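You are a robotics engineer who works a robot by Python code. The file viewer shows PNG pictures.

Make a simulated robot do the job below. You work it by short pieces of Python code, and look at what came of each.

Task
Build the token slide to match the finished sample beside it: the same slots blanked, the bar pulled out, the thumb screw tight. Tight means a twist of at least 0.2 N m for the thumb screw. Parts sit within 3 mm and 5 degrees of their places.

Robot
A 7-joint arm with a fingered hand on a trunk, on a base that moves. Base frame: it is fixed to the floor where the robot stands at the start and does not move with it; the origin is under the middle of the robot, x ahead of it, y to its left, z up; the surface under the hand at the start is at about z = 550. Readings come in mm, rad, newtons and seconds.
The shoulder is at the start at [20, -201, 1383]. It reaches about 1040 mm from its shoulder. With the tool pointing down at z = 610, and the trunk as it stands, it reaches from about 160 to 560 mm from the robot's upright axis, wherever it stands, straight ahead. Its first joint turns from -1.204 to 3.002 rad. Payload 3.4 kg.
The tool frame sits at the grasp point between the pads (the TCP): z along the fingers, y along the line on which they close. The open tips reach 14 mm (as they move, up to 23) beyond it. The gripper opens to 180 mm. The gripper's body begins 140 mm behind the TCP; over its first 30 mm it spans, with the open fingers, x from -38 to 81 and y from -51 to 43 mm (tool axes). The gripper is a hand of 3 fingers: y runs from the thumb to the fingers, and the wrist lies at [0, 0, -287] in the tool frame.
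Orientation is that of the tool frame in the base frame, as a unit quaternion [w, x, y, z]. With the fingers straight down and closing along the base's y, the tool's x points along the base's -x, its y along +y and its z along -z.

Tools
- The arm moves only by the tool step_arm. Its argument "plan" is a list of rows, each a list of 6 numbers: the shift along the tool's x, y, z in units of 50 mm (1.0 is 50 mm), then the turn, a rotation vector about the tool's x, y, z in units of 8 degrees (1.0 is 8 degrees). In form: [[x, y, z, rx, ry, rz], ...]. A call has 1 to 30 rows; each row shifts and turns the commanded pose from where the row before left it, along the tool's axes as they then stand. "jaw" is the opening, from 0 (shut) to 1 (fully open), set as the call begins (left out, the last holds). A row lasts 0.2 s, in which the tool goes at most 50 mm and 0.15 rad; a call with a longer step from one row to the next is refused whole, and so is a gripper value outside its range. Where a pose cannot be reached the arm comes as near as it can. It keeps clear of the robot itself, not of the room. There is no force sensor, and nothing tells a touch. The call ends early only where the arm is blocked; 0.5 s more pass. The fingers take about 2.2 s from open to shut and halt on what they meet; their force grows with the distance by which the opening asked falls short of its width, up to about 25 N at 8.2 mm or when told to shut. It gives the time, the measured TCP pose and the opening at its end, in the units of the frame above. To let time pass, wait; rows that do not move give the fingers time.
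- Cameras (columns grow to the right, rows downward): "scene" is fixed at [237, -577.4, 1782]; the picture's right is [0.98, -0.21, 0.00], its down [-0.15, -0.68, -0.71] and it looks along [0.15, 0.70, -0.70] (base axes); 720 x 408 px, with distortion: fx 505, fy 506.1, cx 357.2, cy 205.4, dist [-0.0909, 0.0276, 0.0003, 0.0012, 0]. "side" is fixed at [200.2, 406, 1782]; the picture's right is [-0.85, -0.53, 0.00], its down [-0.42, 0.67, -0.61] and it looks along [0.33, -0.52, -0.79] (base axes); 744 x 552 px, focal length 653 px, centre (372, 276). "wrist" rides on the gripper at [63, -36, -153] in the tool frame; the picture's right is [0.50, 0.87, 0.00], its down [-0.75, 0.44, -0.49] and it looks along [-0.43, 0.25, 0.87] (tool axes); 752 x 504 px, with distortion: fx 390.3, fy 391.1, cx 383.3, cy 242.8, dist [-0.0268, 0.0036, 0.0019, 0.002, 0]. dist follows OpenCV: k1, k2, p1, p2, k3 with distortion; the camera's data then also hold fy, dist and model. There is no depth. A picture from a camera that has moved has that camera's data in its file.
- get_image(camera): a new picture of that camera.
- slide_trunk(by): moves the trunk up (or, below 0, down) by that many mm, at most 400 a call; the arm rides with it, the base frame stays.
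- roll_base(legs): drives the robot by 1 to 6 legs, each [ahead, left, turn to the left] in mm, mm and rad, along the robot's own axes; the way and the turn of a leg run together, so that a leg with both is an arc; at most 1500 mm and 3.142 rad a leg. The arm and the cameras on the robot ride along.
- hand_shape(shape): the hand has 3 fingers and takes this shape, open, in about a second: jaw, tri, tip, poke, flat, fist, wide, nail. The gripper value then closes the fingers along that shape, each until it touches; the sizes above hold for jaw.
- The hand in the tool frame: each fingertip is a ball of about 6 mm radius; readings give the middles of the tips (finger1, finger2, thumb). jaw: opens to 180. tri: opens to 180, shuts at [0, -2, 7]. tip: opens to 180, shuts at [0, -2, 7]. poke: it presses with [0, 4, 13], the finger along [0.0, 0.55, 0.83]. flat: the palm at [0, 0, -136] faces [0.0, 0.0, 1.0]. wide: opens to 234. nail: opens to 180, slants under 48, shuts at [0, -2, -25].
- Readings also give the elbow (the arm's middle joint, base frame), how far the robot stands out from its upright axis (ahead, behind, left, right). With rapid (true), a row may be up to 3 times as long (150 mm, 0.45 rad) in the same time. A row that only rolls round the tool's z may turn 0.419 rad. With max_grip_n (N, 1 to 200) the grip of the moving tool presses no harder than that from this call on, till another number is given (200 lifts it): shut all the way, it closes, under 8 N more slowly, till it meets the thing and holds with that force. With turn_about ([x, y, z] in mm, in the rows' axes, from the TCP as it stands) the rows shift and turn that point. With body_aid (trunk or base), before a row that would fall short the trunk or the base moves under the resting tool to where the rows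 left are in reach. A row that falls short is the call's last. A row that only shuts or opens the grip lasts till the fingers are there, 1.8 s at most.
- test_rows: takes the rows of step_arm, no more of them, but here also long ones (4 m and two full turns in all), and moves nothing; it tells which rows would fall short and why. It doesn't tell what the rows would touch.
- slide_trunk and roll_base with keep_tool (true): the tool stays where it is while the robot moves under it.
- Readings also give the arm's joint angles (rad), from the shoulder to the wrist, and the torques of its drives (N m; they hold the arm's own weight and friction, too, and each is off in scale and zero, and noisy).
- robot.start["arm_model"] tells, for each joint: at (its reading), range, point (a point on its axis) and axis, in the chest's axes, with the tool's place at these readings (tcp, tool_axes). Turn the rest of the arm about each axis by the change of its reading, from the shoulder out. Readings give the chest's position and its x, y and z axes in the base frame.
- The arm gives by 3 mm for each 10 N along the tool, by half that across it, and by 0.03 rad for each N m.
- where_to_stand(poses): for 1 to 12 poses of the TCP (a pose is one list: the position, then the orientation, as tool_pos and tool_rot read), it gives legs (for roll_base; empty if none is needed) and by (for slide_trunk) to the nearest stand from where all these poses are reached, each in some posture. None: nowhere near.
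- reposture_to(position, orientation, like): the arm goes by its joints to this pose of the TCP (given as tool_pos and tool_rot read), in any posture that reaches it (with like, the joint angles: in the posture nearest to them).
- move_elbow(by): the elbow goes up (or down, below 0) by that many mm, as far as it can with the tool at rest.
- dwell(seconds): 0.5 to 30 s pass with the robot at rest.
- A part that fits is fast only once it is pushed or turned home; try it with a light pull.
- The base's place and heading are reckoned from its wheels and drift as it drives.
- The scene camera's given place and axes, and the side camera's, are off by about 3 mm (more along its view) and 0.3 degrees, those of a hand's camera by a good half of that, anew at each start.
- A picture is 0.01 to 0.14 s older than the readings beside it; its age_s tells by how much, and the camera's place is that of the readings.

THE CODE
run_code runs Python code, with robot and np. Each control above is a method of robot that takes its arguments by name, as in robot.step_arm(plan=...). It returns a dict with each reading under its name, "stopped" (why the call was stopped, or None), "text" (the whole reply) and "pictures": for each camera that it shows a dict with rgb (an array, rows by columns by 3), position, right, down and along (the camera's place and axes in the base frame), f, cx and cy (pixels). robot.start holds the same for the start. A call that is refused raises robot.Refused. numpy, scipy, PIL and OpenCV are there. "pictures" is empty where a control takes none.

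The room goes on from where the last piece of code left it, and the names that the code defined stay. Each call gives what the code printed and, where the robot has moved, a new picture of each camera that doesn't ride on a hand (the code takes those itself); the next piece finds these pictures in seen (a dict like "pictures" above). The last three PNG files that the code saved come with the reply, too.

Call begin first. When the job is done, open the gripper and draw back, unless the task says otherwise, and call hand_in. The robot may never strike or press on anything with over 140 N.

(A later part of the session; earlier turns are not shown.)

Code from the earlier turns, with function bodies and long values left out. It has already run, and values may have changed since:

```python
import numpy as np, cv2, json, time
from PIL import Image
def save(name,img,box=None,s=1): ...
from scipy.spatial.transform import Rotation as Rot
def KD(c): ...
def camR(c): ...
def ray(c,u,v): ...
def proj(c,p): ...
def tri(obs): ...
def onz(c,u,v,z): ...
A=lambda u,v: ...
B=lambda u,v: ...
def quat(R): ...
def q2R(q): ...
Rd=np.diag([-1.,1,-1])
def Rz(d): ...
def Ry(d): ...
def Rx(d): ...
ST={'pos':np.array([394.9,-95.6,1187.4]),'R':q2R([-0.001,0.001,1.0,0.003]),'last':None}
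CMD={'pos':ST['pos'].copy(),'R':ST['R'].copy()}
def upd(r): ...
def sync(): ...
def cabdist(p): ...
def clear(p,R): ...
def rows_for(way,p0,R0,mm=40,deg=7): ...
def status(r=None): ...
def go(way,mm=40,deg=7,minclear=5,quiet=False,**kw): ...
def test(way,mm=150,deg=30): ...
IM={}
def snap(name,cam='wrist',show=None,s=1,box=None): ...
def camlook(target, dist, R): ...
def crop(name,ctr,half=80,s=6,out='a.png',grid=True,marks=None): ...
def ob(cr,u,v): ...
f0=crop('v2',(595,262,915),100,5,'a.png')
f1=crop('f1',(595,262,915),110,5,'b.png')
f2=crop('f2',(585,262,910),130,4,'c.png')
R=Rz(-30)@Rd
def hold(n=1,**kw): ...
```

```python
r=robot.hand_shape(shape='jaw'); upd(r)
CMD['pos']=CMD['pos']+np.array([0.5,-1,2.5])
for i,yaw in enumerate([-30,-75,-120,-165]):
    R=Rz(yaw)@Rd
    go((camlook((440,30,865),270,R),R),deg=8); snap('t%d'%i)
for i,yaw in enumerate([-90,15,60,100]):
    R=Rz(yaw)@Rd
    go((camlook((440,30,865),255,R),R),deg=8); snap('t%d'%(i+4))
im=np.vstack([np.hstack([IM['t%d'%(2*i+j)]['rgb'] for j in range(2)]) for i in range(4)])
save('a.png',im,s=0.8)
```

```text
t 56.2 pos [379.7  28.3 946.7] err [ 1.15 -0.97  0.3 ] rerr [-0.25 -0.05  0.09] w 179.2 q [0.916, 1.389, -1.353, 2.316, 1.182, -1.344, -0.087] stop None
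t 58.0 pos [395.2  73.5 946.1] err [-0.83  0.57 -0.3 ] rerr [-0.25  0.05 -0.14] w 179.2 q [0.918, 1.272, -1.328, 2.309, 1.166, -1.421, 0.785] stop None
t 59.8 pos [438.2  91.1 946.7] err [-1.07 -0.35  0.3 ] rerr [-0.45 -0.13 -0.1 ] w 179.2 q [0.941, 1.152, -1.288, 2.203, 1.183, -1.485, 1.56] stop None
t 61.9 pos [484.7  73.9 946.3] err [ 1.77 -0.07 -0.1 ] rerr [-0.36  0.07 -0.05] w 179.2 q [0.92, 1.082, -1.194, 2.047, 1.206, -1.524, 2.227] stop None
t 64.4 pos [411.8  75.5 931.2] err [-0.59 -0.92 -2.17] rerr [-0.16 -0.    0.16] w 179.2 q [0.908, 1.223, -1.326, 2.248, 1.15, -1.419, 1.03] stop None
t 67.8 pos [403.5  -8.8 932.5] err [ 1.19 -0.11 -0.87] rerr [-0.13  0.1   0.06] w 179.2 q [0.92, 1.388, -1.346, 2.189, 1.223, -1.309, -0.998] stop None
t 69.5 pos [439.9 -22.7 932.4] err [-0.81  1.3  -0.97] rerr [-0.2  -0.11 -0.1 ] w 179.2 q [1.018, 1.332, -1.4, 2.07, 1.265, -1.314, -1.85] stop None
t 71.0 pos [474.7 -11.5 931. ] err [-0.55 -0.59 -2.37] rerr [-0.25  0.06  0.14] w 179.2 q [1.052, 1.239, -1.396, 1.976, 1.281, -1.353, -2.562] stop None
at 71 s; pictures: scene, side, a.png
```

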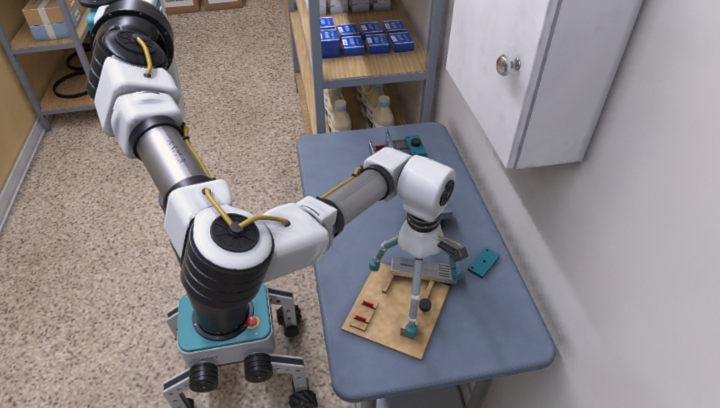

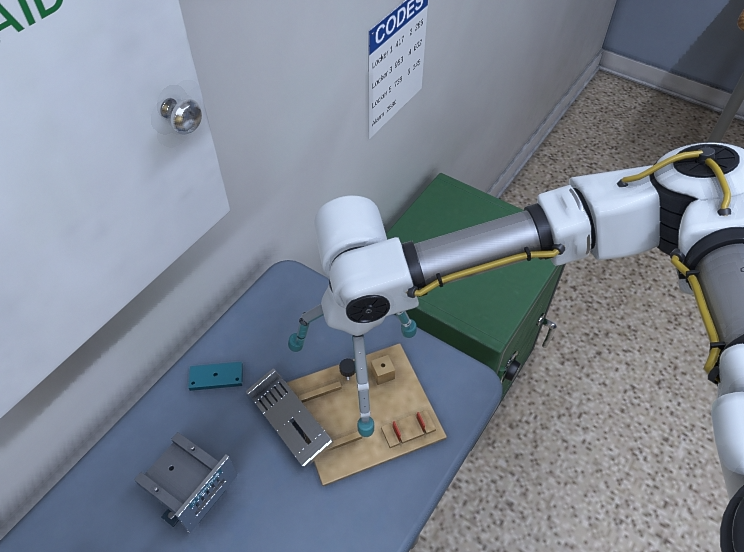

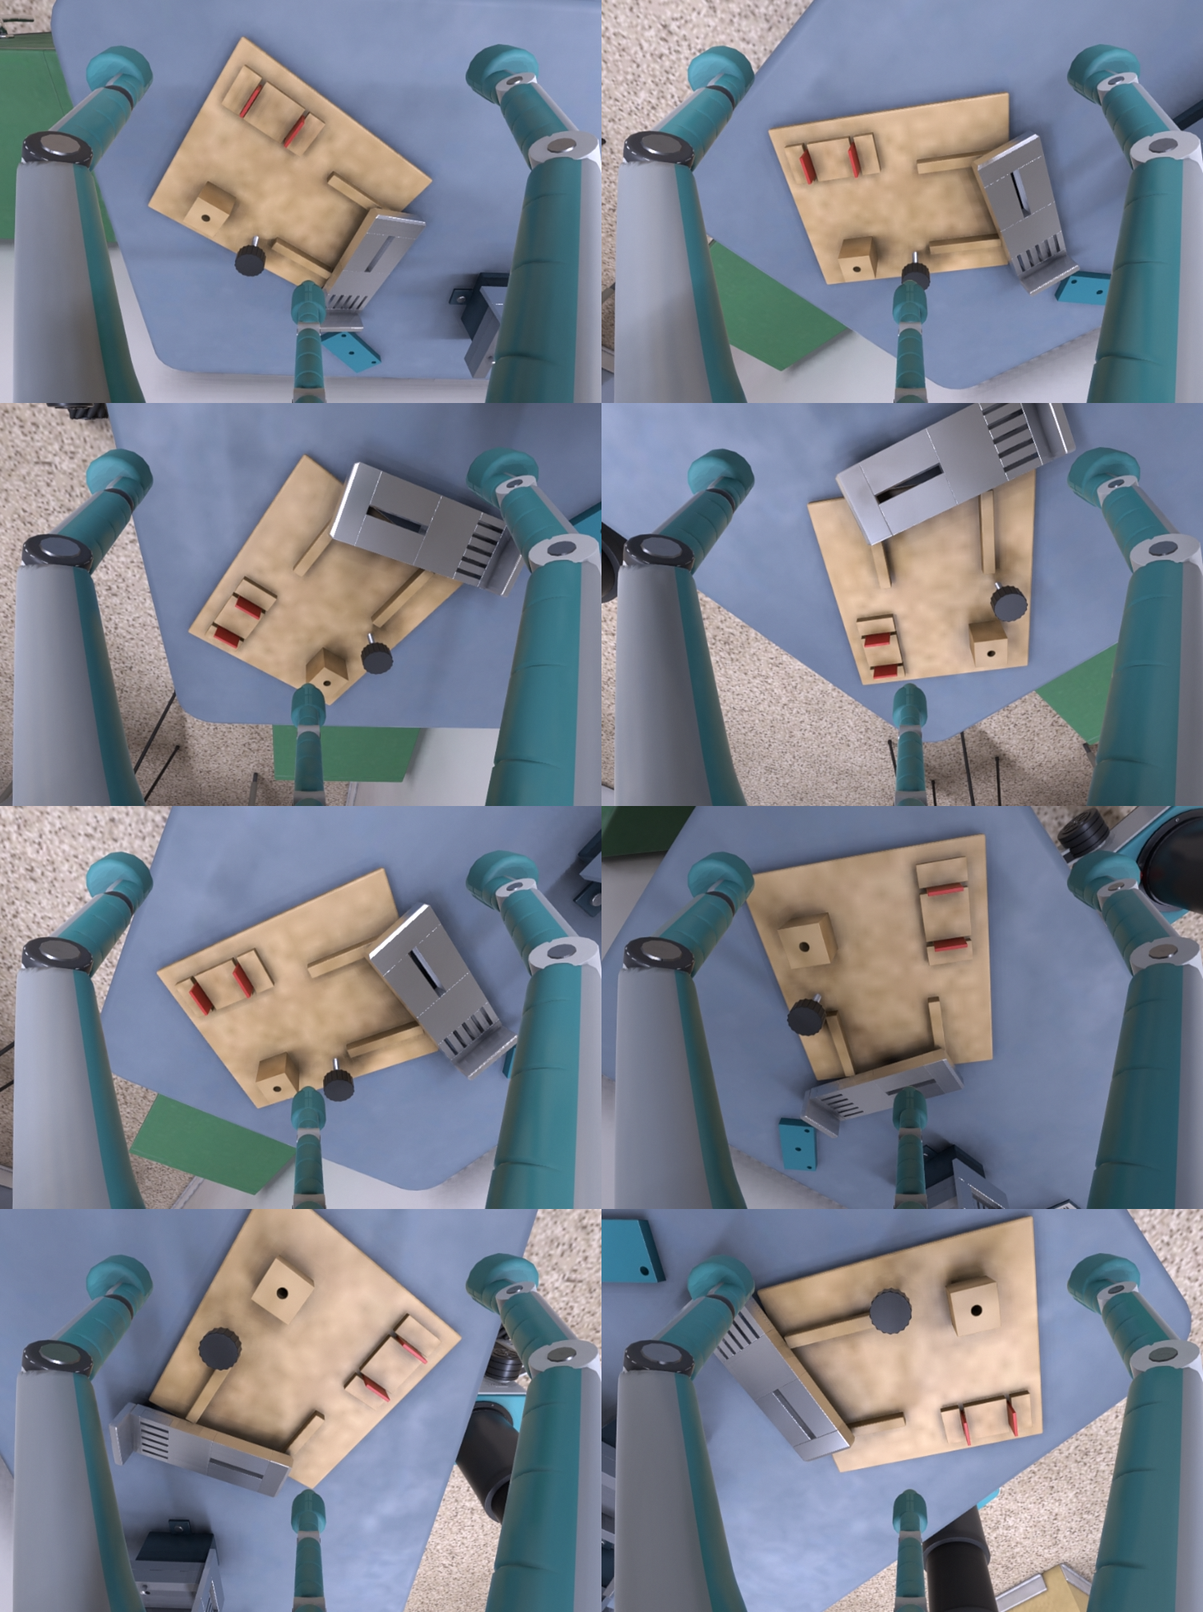

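```python
def M(i,u,v):
    return (IM['t%d'%i],(u-601.6*(i%2))/0.8,(v-403.2*(i//2))/0.8)
print('A',*tri([M(0,243,37),M(1,769,130),M(2,189,631),M(4,157,972),M(5,985,835),M(6,461,1338),M(7,1042,1432)]))
print('B',*tri([M(0,432,181),M(1,1008,92),M(2,305,455),M(4,384,868),M(5,992,1058),M(7,839,1471)]))
print('D',*tri([M(0,148,206),M(1,828,284),M(2,329,705),M(4,258,1108),M(7,1032,1216)]))
print('hole',*tri([M(0,205.5,217.5),M(1,857,268.5),M(2,327,683),M(3,991,653),M(4,277,1088.5),M(5,804.5,946),M(6,282.5,1293),M(7,976,1310)]))
print('knob',*tri([M(0,250,262),M(2,377,659),M(3,1010,605),M(4,338.5,1088),M(5,804,1019),M(6,219,1350),M(7,890,1310)]))
k1=crop('t4',(525,170),(130,130),4,'a.png');k2=crop('t2',(530,150),(140,110),4,'b.png');k3=crop('t6',(255,310),(130,80),5,'c.png')
```

```text
A [318.14 -19.36 842.65] [array([-3.1, -0.6]), array([0.4, 1.9]), array([-3.1, -1.6]), array([-0.8, -0.5]), array([-3.3,  1.3]), array([-0.1, -0.7]), array([-2.5,  1.2])]
B [436.63 142.91 841.98] [array([-2.3, -1.4]), array([0.6, 1.5]), array([-3.2, -3.7]), array([-0.7,  0.8]), array([-2.,  1.]), array([-0.7,  1.2])]
D [ 464.4  -126.03  843.18] [array([-2. , -0.2]), array([0.7, 1.3]), array([-0.9, -1.5]), array([-1.3,  0.6]), array([-3.5,  0.7])]
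hole [457.39 -59.6  873.73] [array([-2. ,  0.2]), array([1.2, 1.5]), array([-2.2, -2.1]), array([-1.9, -0. ]), array([-0.8,  0.4]), array([-1.7,  1.3]), array([-0.1, -1.7]), array([-2.6,  0.3])]
knob [501.79 -23.94 881.51] [array([-2.3,  1.3]), array([-1.4, -0.7]), array([-2. , -0.9]), array([-0.2,  0.5]), array([0.1, 0.8]), array([ 0.1, -2.2]), array([-3.1,  1.2])]
at 71 s; pictures: a.png, b.png, c.png
```

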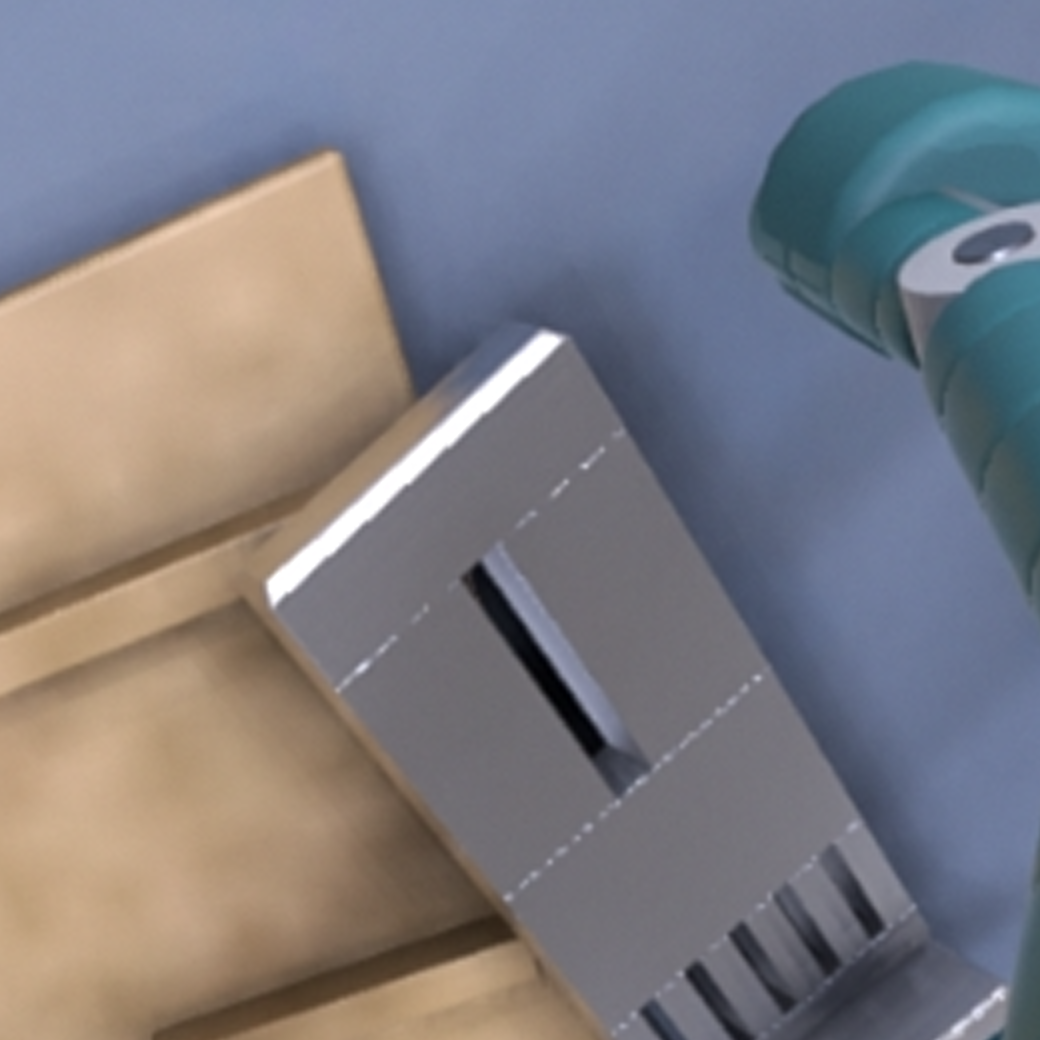

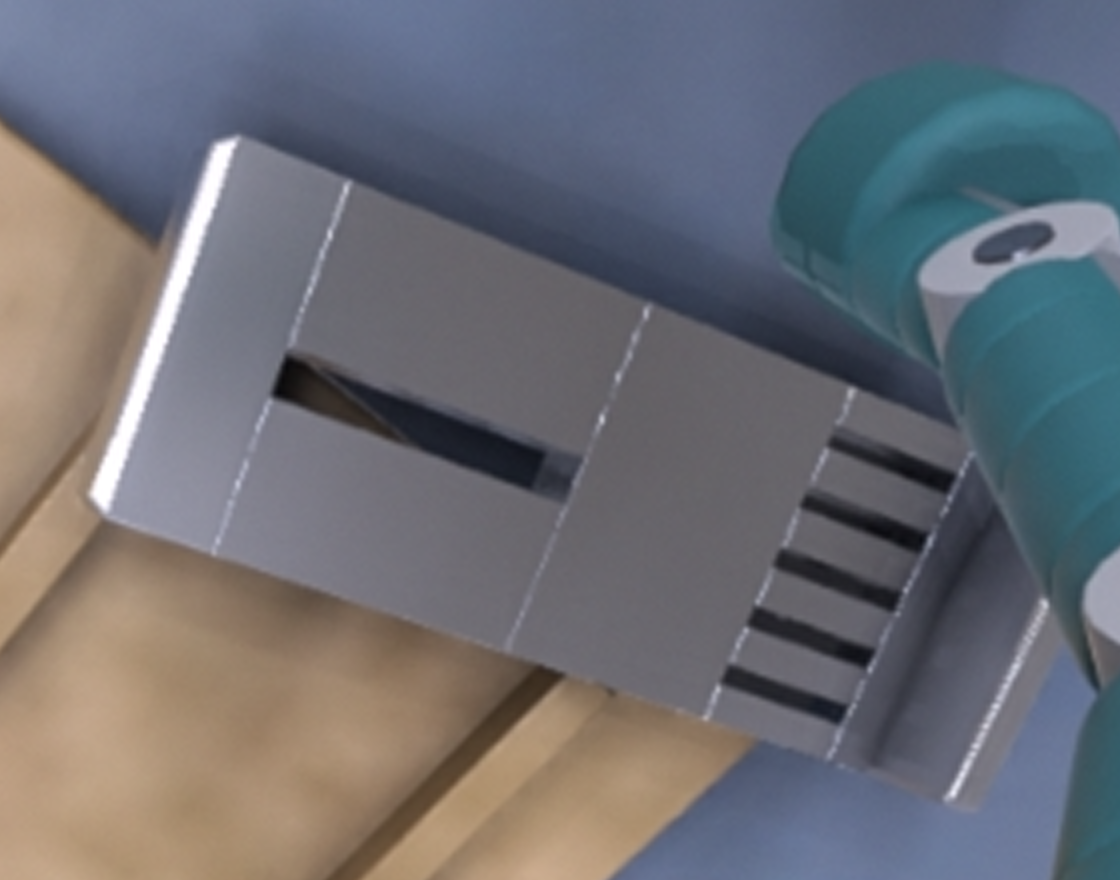

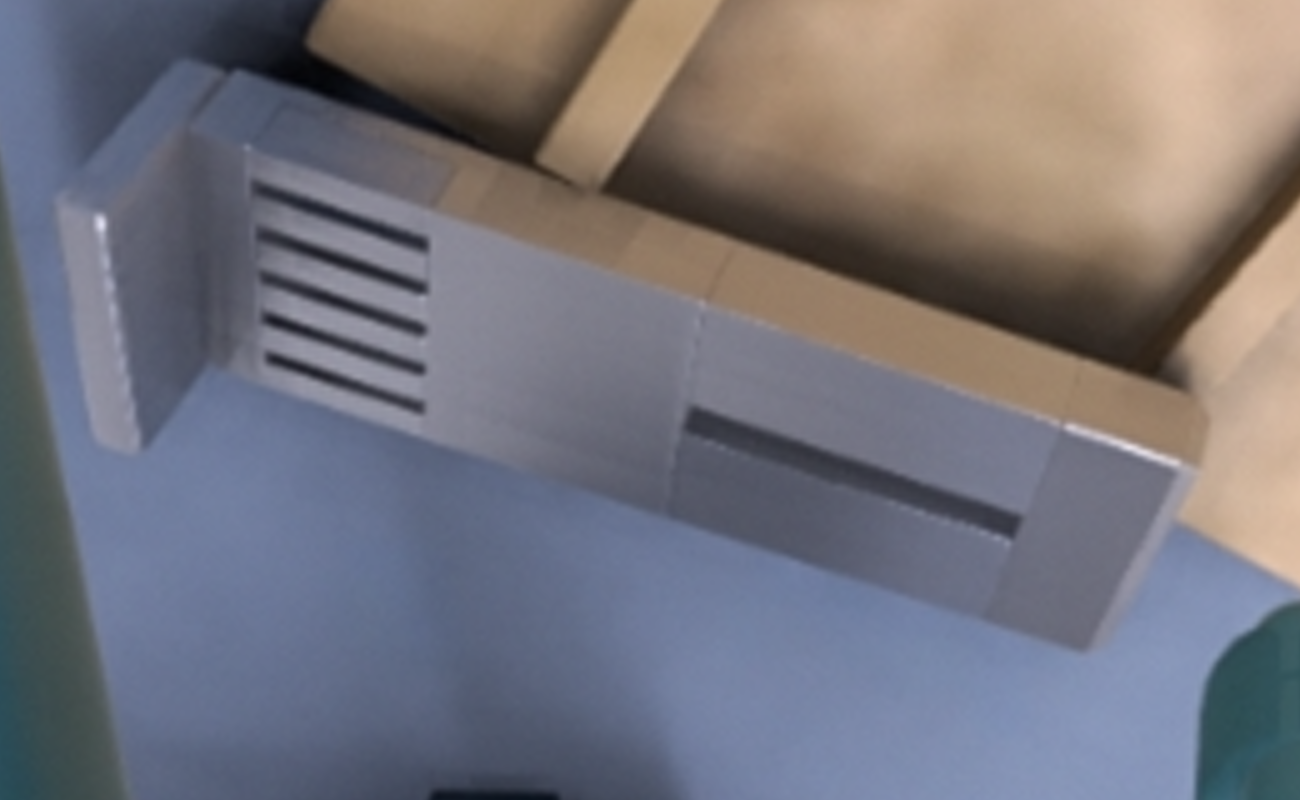

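```python
Bp={}
for n,a,b,c in [('nose +',(567,336),(241,136),(1087,651)),('nose -',(274,608),(106,517),(1180,467)),
 ('l1 +',(624,430),(350,182),(986,615)),('l1 -',(336,692),(216,553),(1065,425)),
 ('l2 +',(762,676),(649,305),(666,515)),('l2 -',(504,901),(509,651),(703,302)),
 ('l3 +',(858,824),(853,389),(423,437)),('l3 -',(610,1037),(706,720),(434,207)),
 ('l4 +',(917,908),None,(258,378)),('l4 -',None,(829,759),(247,146)),
 ('slot n-',(460,577),(272,398),(1021,517)),('slot n+',(499,543),(291,350),(1013,540)),('slot h-',(620,798),(570,503),(689,407)),('slot h+',(655,769),(587,456),(684,433)),
 ('handle in -',None,(949,799),(101,214)),('handle out -',None,(972,810),(58,203)),('handle root-',None,(872,768),(190,128))]:
    o=[ob(cr,*p) for cr,p in ((k1,a),(k2,b),(k3,c)) if p]
    Bp[n],e=tri(o); print(n,Bp[n],e)
F={}
for n,a,b,c in [('hole',(372,482),(457,573),(438,569)),('pin-',(194,393),(210,583),(204,610)),('pin+',(577,587),(687,596),(656,625)),
 ('face f-',(259,112),(28,320),None),('face f+',(875,447),(839,342),(831,519)),('face b+',(853,476),(834,383),(825,547)),('face b-',(243,146),(32,358),None),
 ('rail -o',(71,516),(187,740),(199,706)),('rail -i',(144,550),(273,742),(274,708)),('rail +i',(443,692),(631,752),(601,717)),('rail +o',(511,726),(715,754),(676,719)),
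 ('floor -',(174,511),(281,687),(282,648)),('floor +',(447,649),(630,697),(598,658)),
 ('win lo-',(435,48),(249,145),(216,222)),('win lo+',(752,232),(664,153),(647,236)),('win hi-',(428,80),(243,183),(202,284)),('win hi+',(753,262),(662,195),(645,299)),
 ('face lo-',None,(137,75),(102,117)),('face lo+',(842,226),(788,88),(777,141))]:
    o=[ob(cr,*p) for cr,p in ((f0,a),(f1,b),(f2,c)) if p]
    F[n],e=tri(o); print(n,F[n],e)
```

```text
nose + [475.72 138.76 860.21] [array([0.9, 2.3]), array([-2.9, -1.9]), array([-0.8, -0.3])]
nose - [458.05  87.73 875.05] [array([0.6, 2.1]), array([-1.8, -1.7]), array([-0.4, -0.3])]
l1 + [492.03 132.47 859.08] [array([0.2, 2. ]), array([-3. , -1.9]), array([-1.3,  0. ])]
l1 - [474.48  81.37 873.74] [array([0.8, 1.8]), array([-2.7, -1.4]), array([-1.1, -0.2])]
l2 + [540.43 114.01 856.25] [array([1.4, 1.2]), array([-2.4, -0.7]), array([-0.5, -0.3])]
l2 - [523.38  63.51 869.5 ] [array([0.8, 2. ]), array([-2.3, -1.7]), array([-0.7, -0.2])]
l3 + [576.92 101.06 853.39] [array([0.8, 1.6]), array([-1.7, -1.4]), array([-0.2, -0.2])]
l3 - [559.21  49.96 866.94] [array([0.2, 1.6]), array([-2.1, -1.8]), array([-1.2,  0.1])]
l4 + [602.85  93.69 848.29] [array([0.5, 0.2]), array([ 0.4, -0.3])]
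l4 - [583.22  41.01 865.94] [array([-1.3, -0.3]), array([-1.3,  0.3])]
slot n- [482.32 103.65 867.63] [array([1.1, 2.6]), array([-2.2, -2.1]), array([-0.1, -0.4])]
slot n+ [484.67 110.28 865.57] [array([0.6, 2.6]), array([-2.6, -2.2]), array([-0.7, -0.2])]
slot h- [530.57  86.36 864.07] [array([0.7, 2.3]), array([-2.7, -2.1]), array([-0.9, -0.1])]
slot h+ [532.92  92.99 862.03] [array([0.5, 1.8]), array([-2.3, -1.7]), array([-0.9, -0. ])]
handle in - [595.26  41.83 881.14] [array([-1.4, -0.4]), array([-1.4,  0.4])]
handle out - [599.81  39.85 881.43] [array([-0.9, -0.2]), array([-0.9,  0.2])]
handle root- [591.3   38.87 864.99] [array([-1.8, -0.5]), array([-1.9,  0.5])]
hole [615.98 246.75 894.43] [array([0.6, 0.2]), array([0.3, 0.6]), array([-1.1, -0.7])]
pin- [602.73 212.1  912.84] [array([0.4, 0.4]), array([0.6, 0.3]), array([-1.4, -0.6])]
pin+ [605.12 282.09 913.21] [array([0.7, 0.3]), array([0.1, 0.5]), array([-1.1, -0.7])]
face f- [540.06 200.94 941.07] [array([ 0. , -0.2]), array([0.1, 0.2])]
face f+ [542.56 297.31 942.8 ] [array([0.7, 0.3]), array([-0.3,  0.6]), array([-0.8, -0.8])]
face b+ [548.55 297.38 942.22] [array([0.6, 0.3]), array([0.2, 0.3]), array([-1.1, -0.6])]
face b- [544.82 201.05 942.17] [array([ 0.1, -0.4]), array([0.1, 0.4])]
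rail -o [638.99 204.04 907.24] [array([0.5, 0.5]), array([0.9, 0.3]), array([-1.8, -0.6])]
rail -i [639.38 217.38 907.21] [array([0.6, 0.6]), array([0.4, 0.3]), array([-1.4, -0.7])]
rail +i [640.92 274.43 907.64] [array([0.6, 0.5]), array([0.4, 0.1]), array([-1.3, -0.5])]
rail +o [641.19 287.8  907.94] [array([0.3, 0.1]), array([0.4, 0.2]), array([-0.9, -0.3])]
floor - [636.07 218.36 897.74] [array([-0.3, -0.4]), array([ 1.3, -0. ]), array([-1. ,  0.3])]
floor + [641.79 274.29 894.57] [array([0.7, 0.3]), array([0.1, 0.6]), array([-1.1, -0.7])]
win lo- [539.81 220.9  895.27] [array([0.6, 0.8]), array([0.8, 0.5]), array([-2.4, -1.3])]
win lo+ [541.31 278.18 896.16] [array([ 0.8, -0. ]), array([-0. ,  1.2]), array([-1., -1.])]
win hi- [539.78 221.39 907.23] [array([0.7, 0.7]), array([0. , 0.8]), array([-1.5, -1.4])]
win hi+ [540.72 277.44 908.93] [array([0.7, 0.4]), array([-0.1,  0.6]), array([-1., -1.])]
face lo- [537.41 202.51 876.64] [array([1.9, 0.4]), array([-2.6, -0.5])]
face lo+ [541.07 296.95 875.73] [array([1.1, 0.2]), array([-0.4,  1.4]), array([-1. , -1.4])]
at 71 s; pictures: none, as the robot has not moved
```

```python
from scipy.optimize import least_squares
from scipy.ndimage import map_coordinates, gaussian_filter
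def T4(R,p):
    T=np.eye(4);T[:3,:3]=R;T[:3,3]=p;return T
def dT(v): # v: mm,mm,mm,deg,deg,deg
    return T4(Rot.from_rotvec(np.radians(v[3:6])).as_matrix(),v[:3])
def Tcam(c): return T4(camR(c),c['position'])
inv=np.linalg.inv
Xs=[inv(T4(c['tR'],c['tp']))@Tcam(c) for n,c in IM.items() if c['f']<400]
XN=T4(Rot.from_matrix([x[:3,:3] for x in Xs]).mean().as_matrix(),np.mean([x[:3,3] for x in Xs],0))
print(XN, np.std([x[:3,3] for x in Xs],0))
def pj(c,Tc,Pw):
    q=(Pw-Tc[:3,3])@Tc[:3,:3]
    x=q[:,0]/q[:,2];y=q[:,1]/q[:,2];r2=x*x+y*y
    k1_,k2_,p1,p2,k3_=c.get('dist',np.zeros(5))
    f=1+k1_*r2+k2_*r2*r2
    return np.c_[c['f']*(x*f+2*p1*x*y+p2*(r2+2*x*x))+c['cx'],c.get('fy',c['f'])*(y*f+p1*(r2+2*y*y)+2*p2*x*y)+c['cy']]
def seg(a,b,n,m=0.08):
    a=np.array(a,float);b=np.array(b,float);t=np.linspace(m,1-m,n)[:,None]
    return np.c_[a+(b-a)*t,np.tile((b-a)/np.linalg.norm(b-a),(n,1))]
def circ(c,r,n):
    t=np.arange(n)*2*np.pi/n
    return np.c_[c[0]+r*np.cos(t),c[1]+r*np.sin(t),np.full(n,c[2]),-np.sin(t),np.cos(t),np.zeros(n)]
def rectz(x0,x1,y0,y1,z,nx,ny,m=0.08):
    return np.vstack([seg((x0,y0,z),(x1,y0,z),nx,m),seg((x0,y1,z),(x1,y1,z),nx,m),seg((x0,y0,z),(x0,y1,z),ny,m),seg((x1,y0,z),(x1,y1,z),ny,m)])
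def box(x0,x1,y0,y1,z0,z1): return np.array([[min(x0,x1),min(y0,y1),min(z0,z1)],[max(x0,x1),max(y0,y1),max(z0,z1)]],float)
def occl(Pl,Cl,boxes,sh=0.35):
    o=np.zeros(len(Pl),bool);d=Cl-Pl;d=np.where(np.abs(d)<1e-9,1e-9,d)
    for b in boxes:
        t0=(b[0]+sh-Pl)/d;t1=(b[1]-sh-Pl)/d
        tn=np.minimum(t0,t1).max(1);tf=np.maximum(t0,t1).min(1)
        o|=(tn<tf)&(tf>0)&(tn<1)
    return o
def app(T,P): return P@T[:3,:3].T+T[:3,3]
# finger mask for the open hand
def polymask(polys):
    m=np.zeros((504,752),np.uint8)
    for p in polys: cv2.fillPoly(m,[np.array(p,np.int32)],1)
    return m>0
MOPEN=polymask([[(10,504),(10,200),(20,160),(60,155),(104,105),(102,70),(135,52),(175,55),(196,85),(192,115),(170,135),(145,180),(120,215),(135,290),(160,420),(185,504)],
 [(358,504),(360,375),(370,350),(385,344),(402,350),(411,375),(414,504)],
 [(605,504),(630,350),(655,215),(620,135),(590,120),(576,92),(590,58),(630,50),(675,72),(678,105),(715,158),(751,170),(751,504)]])
def prep(c):
    if 'g' not in c:
        a=c['rgb'].astype(np.float32)
        c['g']=[a[...,k] for k in range(3)]
    return c['g']
def search(c,uv,nrm,k,thr=4.,sig=0.7):
    g=prep(c);st=0.25;s=np.arange(-k-2,k+2.01,st)
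    tn=np.c_[-nrm[:,1],nrm[:,0]]
    G=0
    for ch in g:
        pr=0
        for tt in(-1,0,1):
            Q=uv[:,None,:]+s[None,:,None]*nrm[:,None,:]+tt*tn[:,None,:]
            pr=pr+map_coordinates(ch,[Q[...,1],Q[...,0]],order=1,mode='nearest')/3
        d=gaussian_filter(pr,(0,sig/st),order=(0,1))/st
        G=G+d*d
    G=np.sqrt(G/3)
    pk=(G[:,1:-1]>G[:,:-2])&(G[:,1:-1]>=G[:,2:])&(np.abs(s[1:-1])<=k)[None]
    sc_=np.where(pk,G[:,1:-1]*np.exp(-0.5*(s[1:-1]/(0.7*k))**2),0)
    i=sc_.argmax(1)+1;ii=np.arange(len(uv))
    a,b,d=G[ii,i-1],G[ii,i],G[ii,i+1]
    off=s[i]+st*0.5*(a-d)/np.minimum(a-2*b+d,-1e-9)
    return off,(sc_.max(1)>0)&(b>thr),b
class Obj:
    def __init__(s,fn,par,T): s.fn=fn;s.par=dict(par);s.T=T
XC=np.zeros(6)   # correction of the camera mount, in camera axes
def Tc_of(c,xc=None,d=None):
    xc=XC if xc is None else xc; d=c.get('d',np.zeros(6)) if d is None else d
    if c['f']>400: return Tcam(c)@dT(d)
    return Tcam(c)@inv(XN)@dT(d)@XN@dT(xc)
def Ttool(c): return Tcam(c)@inv(XN)@dT(c.get('d',np.zeros(6)))
def collect(c,o,others,k,thr=4.):
    Tc=Tc_of(c);E,bx=o.fn(o.par);Pw=app(o.T,E[:,:3]);Tw=E[:,3:]@o.T[:3,:3].T
    ok=~occl(E[:,:3],app(inv(o.T),Tc[:3,3][None])[0],bx)
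    for o2 in others:
        if o2 is not o: ok&=~occl(app(inv(o2.T),Pw),app(inv(o2.T),Tc[:3,3][None])[0],o2.fn(o2.par)[1],-0.5)
    ok&=((Pw-Tc[:3,3])@Tc[:3,2])>30
    uv=pj(c,Tc,Pw);t=pj(c,Tc,Pw+0.5*Tw)-uv;t/=np.linalg.norm(t,axis=1)[:,None]+1e-12;n=np.c_[-t[:,1],t[:,0]]
    H,W=c['rgb'].shape[:2]
    ok&=(uv[:,0]>5)&(uv[:,0]<W-6)&(uv[:,1]>5)&(uv[:,1]<H-6)
    idx=np.where(ok)[0]
    m=c.get('mask',MOPEN if c['f']<400 else None)
    if m is not None: idx=idx[~m[uv[idx,1].round().astype(int),uv[idx,0].round().astype(int)]]
    if len(idx)==0: return idx,uv[idx],n[idx],idx
    off,good,mag=search(c,uv[idx],n[idx],k,thr)
    return idx[good],(uv[idx]+off[:,None]*n[idx])[good],n[idx][good],idx
def fit(pairs,free,ks=(4,3,2,1.5),fitX=False,fitD=True,sd=(0.7,0.15),others=(),thr=4.,verbose=True,w=0.35):
    # pairs: (image name,obj); free: {obj:(pose sigmas(6) or None,{shape name:sigma})}
    global XC
    names=sorted({n for n,o in pairs});allo=list({o for n,o in pairs}|set(others))
    T0={o:o.T.copy() for o in free};par0={o:dict(o.par) for o in free}
    sl={};x0=[];sg=[]
    def add(key,v,s_): sl[key]=slice(len(x0),len(x0)+len(v));x0.extend(v);sg.extend(s_)
    for o,(ps,sp) in free.items():
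        if ps is not None: add((o,'T'),[0]*6,ps)
        add((o,'p'),[0]*len(sp),list(sp.values()))
    if fitX: add('X',list(XC),[2,2,2,.25,.25,.25])
    if fitD:
        for n in names: add(n,list(IM[n].get('d',np.zeros(6))),[sd[0]]*3+[sd[1]]*3)
    x=np.array(x0,float);sg=np.array(sg,float)
    def setx(x):
        global XC
        for o,(ps,sp) in free.items():
            if ps is not None: o.T=T0[o]@dT(x[sl[(o,'T')]])
            for nm,v in zip(sp,x[sl[(o,'p')]]): o.par[nm]=par0[o][nm]+v
        if fitX: XC=x[sl['X']].copy()
        if fitD:
            for n in names: IM[n]['d']=x[sl[n]].copy()
    for k in ks:
        setx(x);obs=[collect(IM[n],o,allo,k,thr) for n,o in pairs]
        def res(x):
            setx(x);Pw={o:app(o.T,o.fn(o.par)[0][:,:3]) for o in {o for n,o in pairs}}
            Tcs={n:Tc_of(IM[n]) for n in names}
            return np.concatenate([((pj(IM[n],Tcs[n],Pw[o][i])-q)*nn).sum(1) for (n,o),(i,q,nn,_) in zip(pairs,obs)])
        for it in range(2):
            r0=res(x);J=np.array([(res(x+1e-3*e)-r0)/1e-3 for e in np.eye(len(x))]).T;dx=np.zeros(len(x))
            for j in range(8):
                rr=r0+J@dx;W=1/(1+(rr/max(0.4,k/4))**2)/(2*w)**2
                Hh=J.T@(J*W[:,None])+np.diag(1/sg**2)
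                dx=np.linalg.solve(Hh,-J.T@(W*r0)-x/sg**2)
            x=x+dx
    rr=res(x);sig=np.sqrt(np.diag(inv(Hh)))
    if verbose:
        print('n',len(rr),'med|r|',np.median(np.abs(rr)).round(3))
        for o,(ps,sp) in free.items():
            if ps is not None: print(' pose',o.T[:3,3],'rpy',Rot.from_matrix(o.T[:3,:3]).as_euler('xyz',degrees=True),'sig',sig[sl[(o,'T')]])
            if sp: print(' ',{a:round(float(o.par[a]),2) for a in sp})
        if fitX: print(' XC',XC,sig[sl['X']])
    return rr
def show(name,objs,ctr,half,s,out,extra=()):
    c=IM[name];Tc=Tc_of(c)
    if len(ctr)==3: ctr=pj(c,Tc,np.array([ctr],float))[0]
    cr=crop(name,ctr,half,s,out);im=np.array(Image.open(out));_,x0,y0,_=cr
    pts=[]
    for o in objs:
        idx=collect(c,o,objs,2)[3];pts.append((pj(c,Tc,app(o.T,o.fn(o.par)[0][idx,:3])),(255,255,0)))
    if len(extra): pts.append((pj(c,Tc,np.array(extra,float).reshape(-1,3)),(0,255,0)))
    for uv,col in pts:
        for u in (uv-[x0,y0])*s+(s-1)/2: cv2.circle(im,(int(u[0]*8),int(u[1]*8)),11,col,-1,cv2.LINE_AA,3)
    Image.fromarray(im).save(out);return cr
def f_tray(p):
    E=[rectz(0,p['L'],0,p['W'],0,20,20),rectz(p['bx']-p['bw'],p['bx']+p['bw'],p['by']-p['bw'],p['by']+p['bw'],p['bz'],6,6,.15),circ((p['bx'],p['by'],p['bz']),p['hr'],12)]
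    return np.vstack(E),[box(p['bx']-p['bw'],p['bx']+p['bw'],p['by']-p['bw'],p['by']+p['bw'],0,p['bz'])]
def f_knob(p):
    return circ((0,0,0),p['r'],24),[box(-8,8,-8,8,-12,0)]
A_=np.array([318.1,-19.4,842.6]);ex=np.array([464.4,-126,842.6])-A_;Lx=np.linalg.norm(ex);ex/=Lx
Tt=T4(np.array([ex,np.cross([0,0,1],ex),[0,0,1]]).T,A_)
hl=app(inv(Tt),np.array([[457.4,-59.6,873.7],[436.6,142.9,842]]));print(Lx,hl)
tray=Obj(f_tray,dict(L=Lx,W=hl[1,1],bx=hl[0,0],by=hl[0,1],bz=hl[0,2],bw=15,hr=3.2),Tt)
def f_bar(p):
    h=p['w']/2;t=p['t']
    E=[seg((2,s*h,0),(p['ln'],s*h,0),26,.03) for s in(1,-1)]+[seg((2,s*h,-t),(p['ln'],s*h,-t),14,.03) for s in(1,-1)]
    E.append(rectz(p['l2'],p['l1'],-p['gw'],p['gw'],0,10,3,.2))
    for i in range(-2,3):
        E+=[seg((p['l4'],i*p['pitch']+s*p['sw'],0),(p['l3'],i*p['pitch']+s*p['sw'],0),4,.2) for s in(1,-1)]
        E+=[seg((p[l],i*p['pitch']-1,0),(p[l],i*p['pitch']+1,0),1,.5) for l in('l3','l4')]
    E+=[seg((p['ln'],-h,0),(p['ln'],h,0),8),seg((p['ho'],-h,p['hh']),(p['ho'],h,p['hh']),8,.12)]
    return np.vstack(E),[box(0,p['ln'],-h,h,-t,0),box(p['ho'],0,-h,h,-t,p['hh'])]
def kabsch(A,B):
    A=np.array(A,float);B=np.array(B,float);R=Rot.align_vectors(B-B.mean(0),A-A.mean(0))[0].as_matrix();return T4(R,B.mean(0)-R@A.mean(0))
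Tb=kabsch([(142,-28,0),(142,28,0),(124,-28,0),(124,28,0),(72,-28,0),(72,28,0),(33.5,-28,0),(33.5,28,0)],[Bp[k] for k in['nose +','nose -','l1 +','l1 -','l2 +','l2 -','l3 +','l3 -']])
bar=Obj(f_bar,dict(w=56,t=12,ln=142,l1=124,l2=72,l3=33.5,l4=8,gw=3.6,pitch=10,sw=1.9,ho=-6,hh=17),Tb)
knob=Obj(f_knob,dict(r=12),T4(np.eye(3),[501.8,-23.9,881.5]))
TV=['t%d'%i for i in range(8)]+['b3','b1']
t0=time.time()
fit([(n,o) for n in TV for o in(tray,bar)],{tray:([3,3,3,1,1,1],dict(L=2,W=2,bx=2,by=2,bz=2,bw=2,hr=.5)),bar:([3,3,3,2,2,2],dict(w=.5,t=1,ln=1,l1=1,l2=1,l3=1,l4=.01,gw=.3,pitch=.1,sw=.3,ho=1,hh=1))},ks=(6,4,3,2,1.5),fitX=True,others=[knob])
print(time.time()-t0)
for n in TV: print(n,IM[n]['d'])
show('t4',[tray,bar,knob],(420,230),(240,170),3,'a.png');show('t6',[tray,bar,knob],(360,200),(240,190),3,'b.png')
```

```text
[[   0.5    -0.75   -0.43   62.75]
 [   0.87    0.43    0.25  -36.23]
 [  -0.     -0.49    0.87 -152.55]
 [   0.      0.      0.      1.  ]] [0.68 0.62 0.67]
181.01726437000417 [[136.26  49.54  31.1 ]
 [  0.2  200.96  -0.6 ]]
n 2302 med|r| 0.091
 pose [317.93 -19.51 844.61] rpy [  0.07   0.01 -36.25] sig [0.5  0.48 1.52 0.08 0.08 0.18]
  {'L': 180.56, 'W': 200.45, 'bx': 135.52, 'by': 50.03, 'bz': 31.02, 'bw': 14.92, 'hr': 3.56}
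 pose [598.33  63.26 856.86] rpy [ 14.54  -4.28 159.55] sig [0.52 0.66 1.45 0.12 0.09 0.18]
  {'w': 56.46, 't': 11.86, 'ln': 141.14, 'l1': 123.47, 'l2': 71.93, 'l3': 32.87, 'l4': 8.0, 'gw': 3.69, 'pitch': 10.08, 'sw': 1.75, 'ho': -8.16, 'hh': 18.0}
 XC [-0.58  0.03  0.49 -0.05 -0.04  0.15] [0.47 0.78 1.34 0.06 0.1  0.16]
10.095503091812134
t0 [-0.51 -0.79 -0.34  0.06 -0.04 -0.03]
t1 [-0.63  1.2  -0.33 -0.07 -0.03 -0.25]
t2 [ 0.13 -1.01  0.52  0.09  0.01 -0.02]
t3 [-0.08 -0.66 -0.74 -0.06 -0.06  0.  ]
t4 [-0.46  0.67 -0.39 -0.03  0.07  0.25]
t5 [-0.64 -0.09  0.38  0.02 -0.04  0.05]
t6 [ 1.2   0.5   0.52 -0.07  0.08  0.09]
t7 [-0.22 -0.29 -0.57  0.02 -0.01  0.03]
b3 [ 0.82 -0.03  1.39  0.06  0.03 -0.01]
b1 [ 0.32  0.48 -0.38 -0.03 -0.   -0.06]
at 71 s; pictures: a.png, b.png
```

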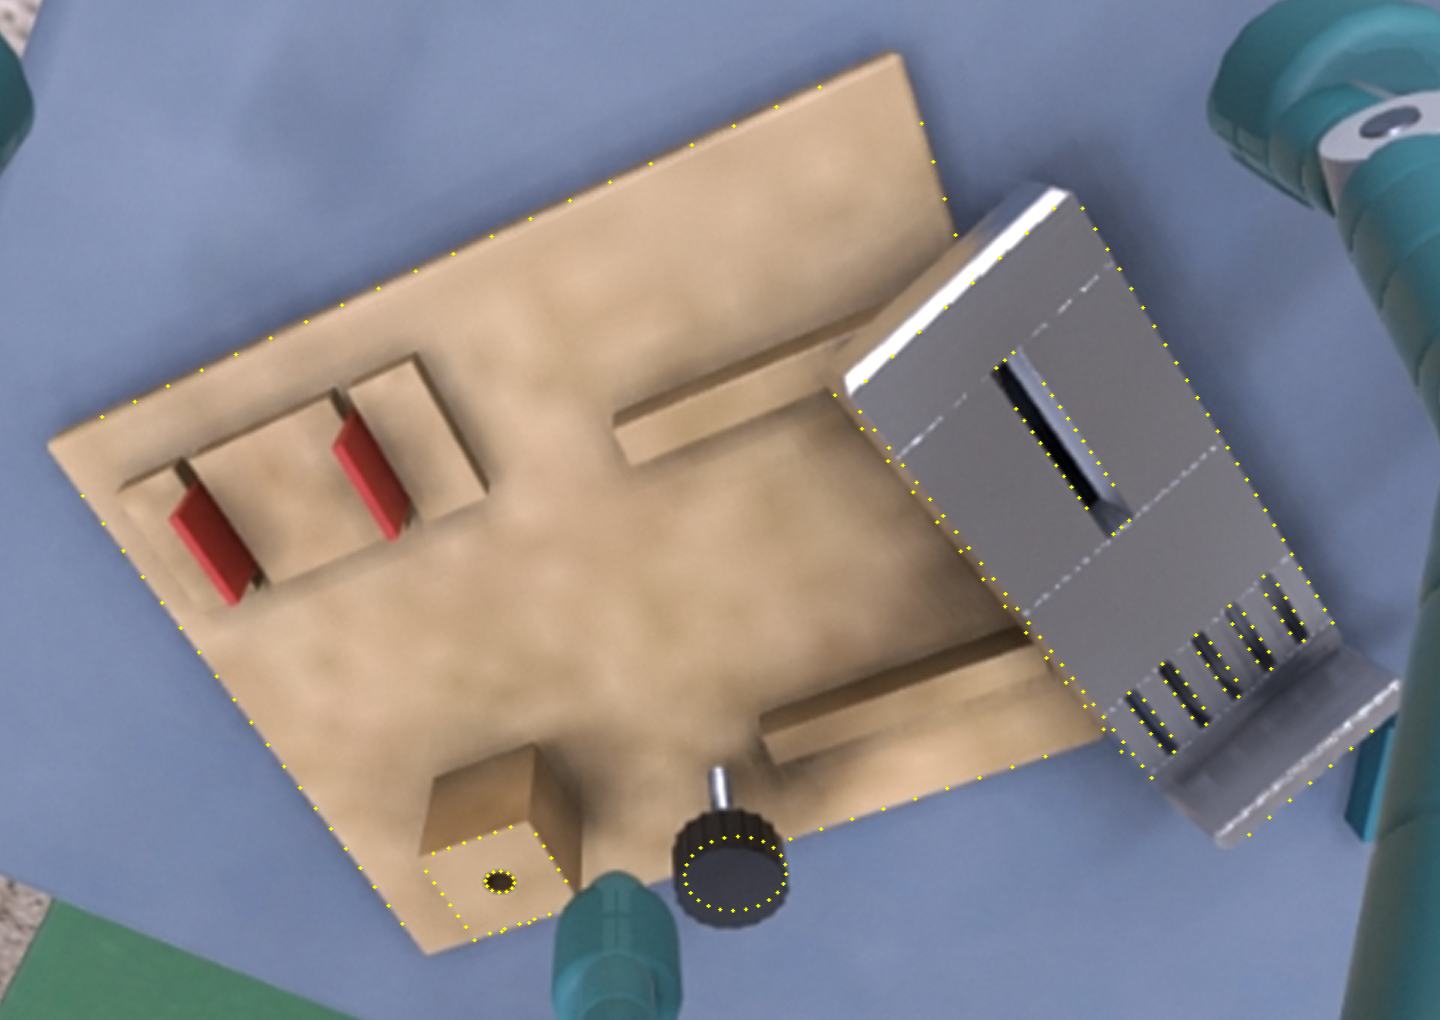

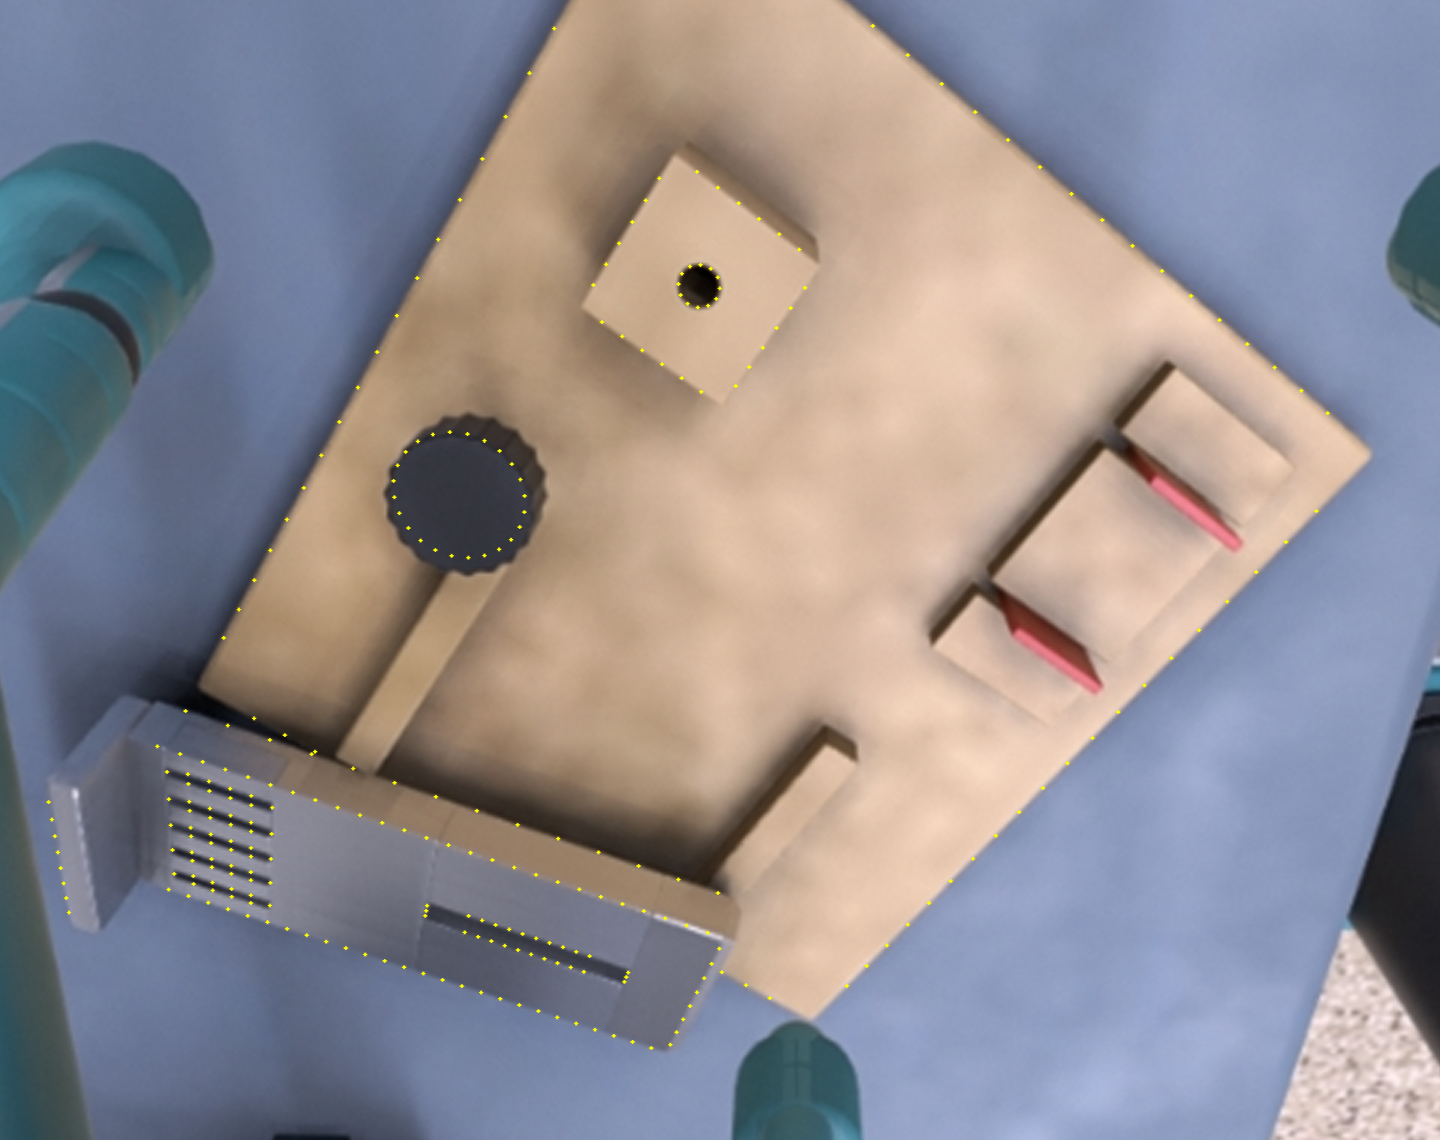

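```python
for n in TV:
    c=IM[n];Tt_=Ttool(c);Tg=Tcam(c)@inv(XN)
    print(n,'fit-tp',Tt_[:3,3]-c['tp'],'fit-pic',Tt_[:3,3]-Tg[:3,3],'rot fit-tR',np.degrees(Rot.from_matrix(Tt_[:3,:3]@c['tR'].T).as_rotvec()),'pic-tR',np.degrees(Rot.from_matrix(Tg[:3,:3]@c['tR'].T).as_rotvec()))
def f_frame(p):
    W=p['fw'];t=p['ft'];zt=p['fz'];ri=p['ri'];ro=p['ro'];rz=p['rz'];L=p['L']
    E=[rectz(0,t,-W,W,zt,1,14,.1)]
    E+=[seg((0,s*W,p['fb']),(0,s*W,zt),10) for s in(1,-1)]+[seg((0,-W,p['fb']),(0,W,p['fb']),10)]
    E+=[seg((t,s*y,rz),(L,s*y,rz),14,.03) for s in(1,-1) for y in(ri,ro)]+[seg((L,s*ri,rz),(L,s*ro,rz),3,.2) for s in(1,-1)]
    E+=[seg((L,-ri,0),(L,ri,0),10),circ((p['hx'],0,0),p['hr'],14)]
    lw=p['lw'];E+=[seg((0,-lw,z),(0,lw,z),10) for z in(p['lz0'],p['lz1'])]+[seg((0,s*lw,p['lz0']),(0,s*lw,p['lz1']),4,.2) for s in(1,-1)]
    E+=[seg((0,s*p['ww'],0),(0,s*p['ww'],p['wz']),4,.2) for s in(1,-1)]
    E+=[seg((0,y0+0.8,p['wz']),(0,y0+4.2,p['wz']),2,.2) for y0 in(-27.5,-17.5,-7.5,2.5,12.5,22.5)]
    E+=[seg((0,i*10+s*p['nw'],p['wz']),(0,i*10+s*p['nw'],p['wz']+14),3,.25) for i in range(-2,3) for s in(1,-1)]
    B_=[box(0,t,-W,W,p['wz'],zt),box(0,t,-W,W,p['fb'],0),box(0,L,ri,ro,-12,rz),box(0,L,-ro,-ri,-12,rz),box(0,t,ri,W,0,13),box(0,t,-W,-ri,0,13),box(0,L,-ri,ri,-12,0)]
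    return np.vstack(E),B_
Tf=T4(Rz(-1.7),[540.6,249.2,895])
frame=Obj(f_frame,dict(fw=48,ft=6,fz=47.5,fb=-19,ri=28.5,ro=42,rz=12.8,L=100,hx=75.5,hr=3.2,lw=30.5,lz0=32.5,lz1=45,ww=28.6,wz=12.9,nw=2.1),Tf)
print([onz(*ob(f2,u,v),940) for u,v in[(146,478)]])
for nm,a,b in [('l1',(182,307),(146,478)),('l2',(198,254),(163,396)),('l3',(684,322),(672,495)),('l4',(684,268),(669,412))]:
    print(nm,app(inv(Tf),tri([ob(f1,*a),ob(f2,*b)])[0][None]))
FV=['v2','f1','f2','b1','b2','v3']
fit([(n,frame) for n in FV],{frame:([3,3,3,.1,.1,1],{k:1 for k in frame.par})},ks=(5,4,3,2,1.5))
for n in FV: print(n,IM[n]['d'])
show('f2',[frame],(585,247,910),130,4,'a.png');show('f1',[frame],(585,247,910),110,5,'b.png')
```

```text
t0 fit-tp [-0.39  0.57 -1.  ] fit-pic [ 0.05 -0.93  0.34] rot fit-tR [-0.1  -0.04 -0.04] pic-tR [-0.02 -0.03 -0.07]
t1 fit-tp [ 0.48 -1.44 -0.33] fit-pic [ 1.32 -0.3   0.33] rot fit-tR [0.02 0.   0.33] pic-tR [0.04 0.07 0.09]
t2 fit-tp [ 0.38  0.52 -1.02] fit-pic [-0.81  0.62 -0.52] rot fit-tR [ 0.15  0.11 -0.02] pic-tR [ 0.1   0.04 -0.03]
t3 fit-tp [-0.67  0.14 -0.49] fit-pic [-0.25  0.62  0.74] rot fit-tR [ 0.14 -0.15  0.13] pic-tR [ 0.22 -0.19  0.14]
t4 fit-tp [-0.06  0.58  1.1 ] fit-pic [ 0.67 -0.46  0.39] rot fit-tR [ 0.04  0.04 -0.28] pic-tR [-0.03  0.08 -0.03]
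t5 fit-tp [-1.23 -0.01  0.9 ] fit-pic [ 0.64  0.08 -0.38] rot fit-tR [-0.1   0.05 -0.02] pic-tR [-0.1   0.1   0.02]
t6 fit-tp [ 0.5  -1.34  0.4 ] fit-pic [-1.03 -0.8  -0.52] rot fit-tR [-0.02 -0.06 -0.07] pic-tR [ 0.01 -0.16  0.02]
t7 fit-tp [ 0.66 -0.65  1.16] fit-pic [0.25 0.27 0.57] rot fit-tR [ 0.03 -0.01 -0.03] pic-tR [ 0.02  0.01 -0.  ]
b3 fit-tp [ 0.24 -0.29 -0.83] fit-pic [-0.72  0.37 -1.39] rot fit-tR [-0.14 -0.08  0.1 ] pic-tR [-0.1  -0.14  0.09]
b1 fit-tp [ 1.48 -0.57 -0.78] fit-pic [-0.04  0.57  0.38] rot fit-tR [-0.02 -0.    0.13] pic-tR [-0.04  0.01  0.07]
[array([540.14, 220.75, 940.  ])]
l1 [[ -1.82 -28.68  46.76]]
l2 [[ -2.07 -28.86  34.51]]
l3 [[-2.08 30.12 47.62]]
l4 [[-2.36 30.46 35.35]]
n 768 med|r| 0.114
 pose [541.28 248.89 894.51] rpy [ 0.02 -0.01 -2.19] sig [0.36 0.33 0.54 0.07 0.08 0.08]
  {'fw': 47.89, 'ft': 6.31, 'fz': 47.38, 'fb': -21.33, 'ri': 28.48, 'ro': 41.92, 'rz': 12.71, 'L': 99.99, 'hx': 74.97, 'hr': 3.17, 'lw': 30.01, 'lz0': 32.2, 'lz1': 45.16, 'ww': 28.38, 'wz': 13.06, 'nw': 1.98}
v2 [ 0.13  0.28 -0.12 -0.01  0.04 -0.07]
f1 [-0.65  0.67  0.23 -0.04 -0.01 -0.1 ]
f2 [ 0.43 -0.97 -0.51  0.02 -0.01 -0.06]
b1 [ 0.7  -0.27  0.45  0.06  0.02 -0.02]
b2 [-0.2  -0.09  0.15  0.01 -0.06  0.06]
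v3 [-0.75  0.17 -0.52  0.08 -0.06 -0.08]
at 71 s; pictures: a.png, b.png
```

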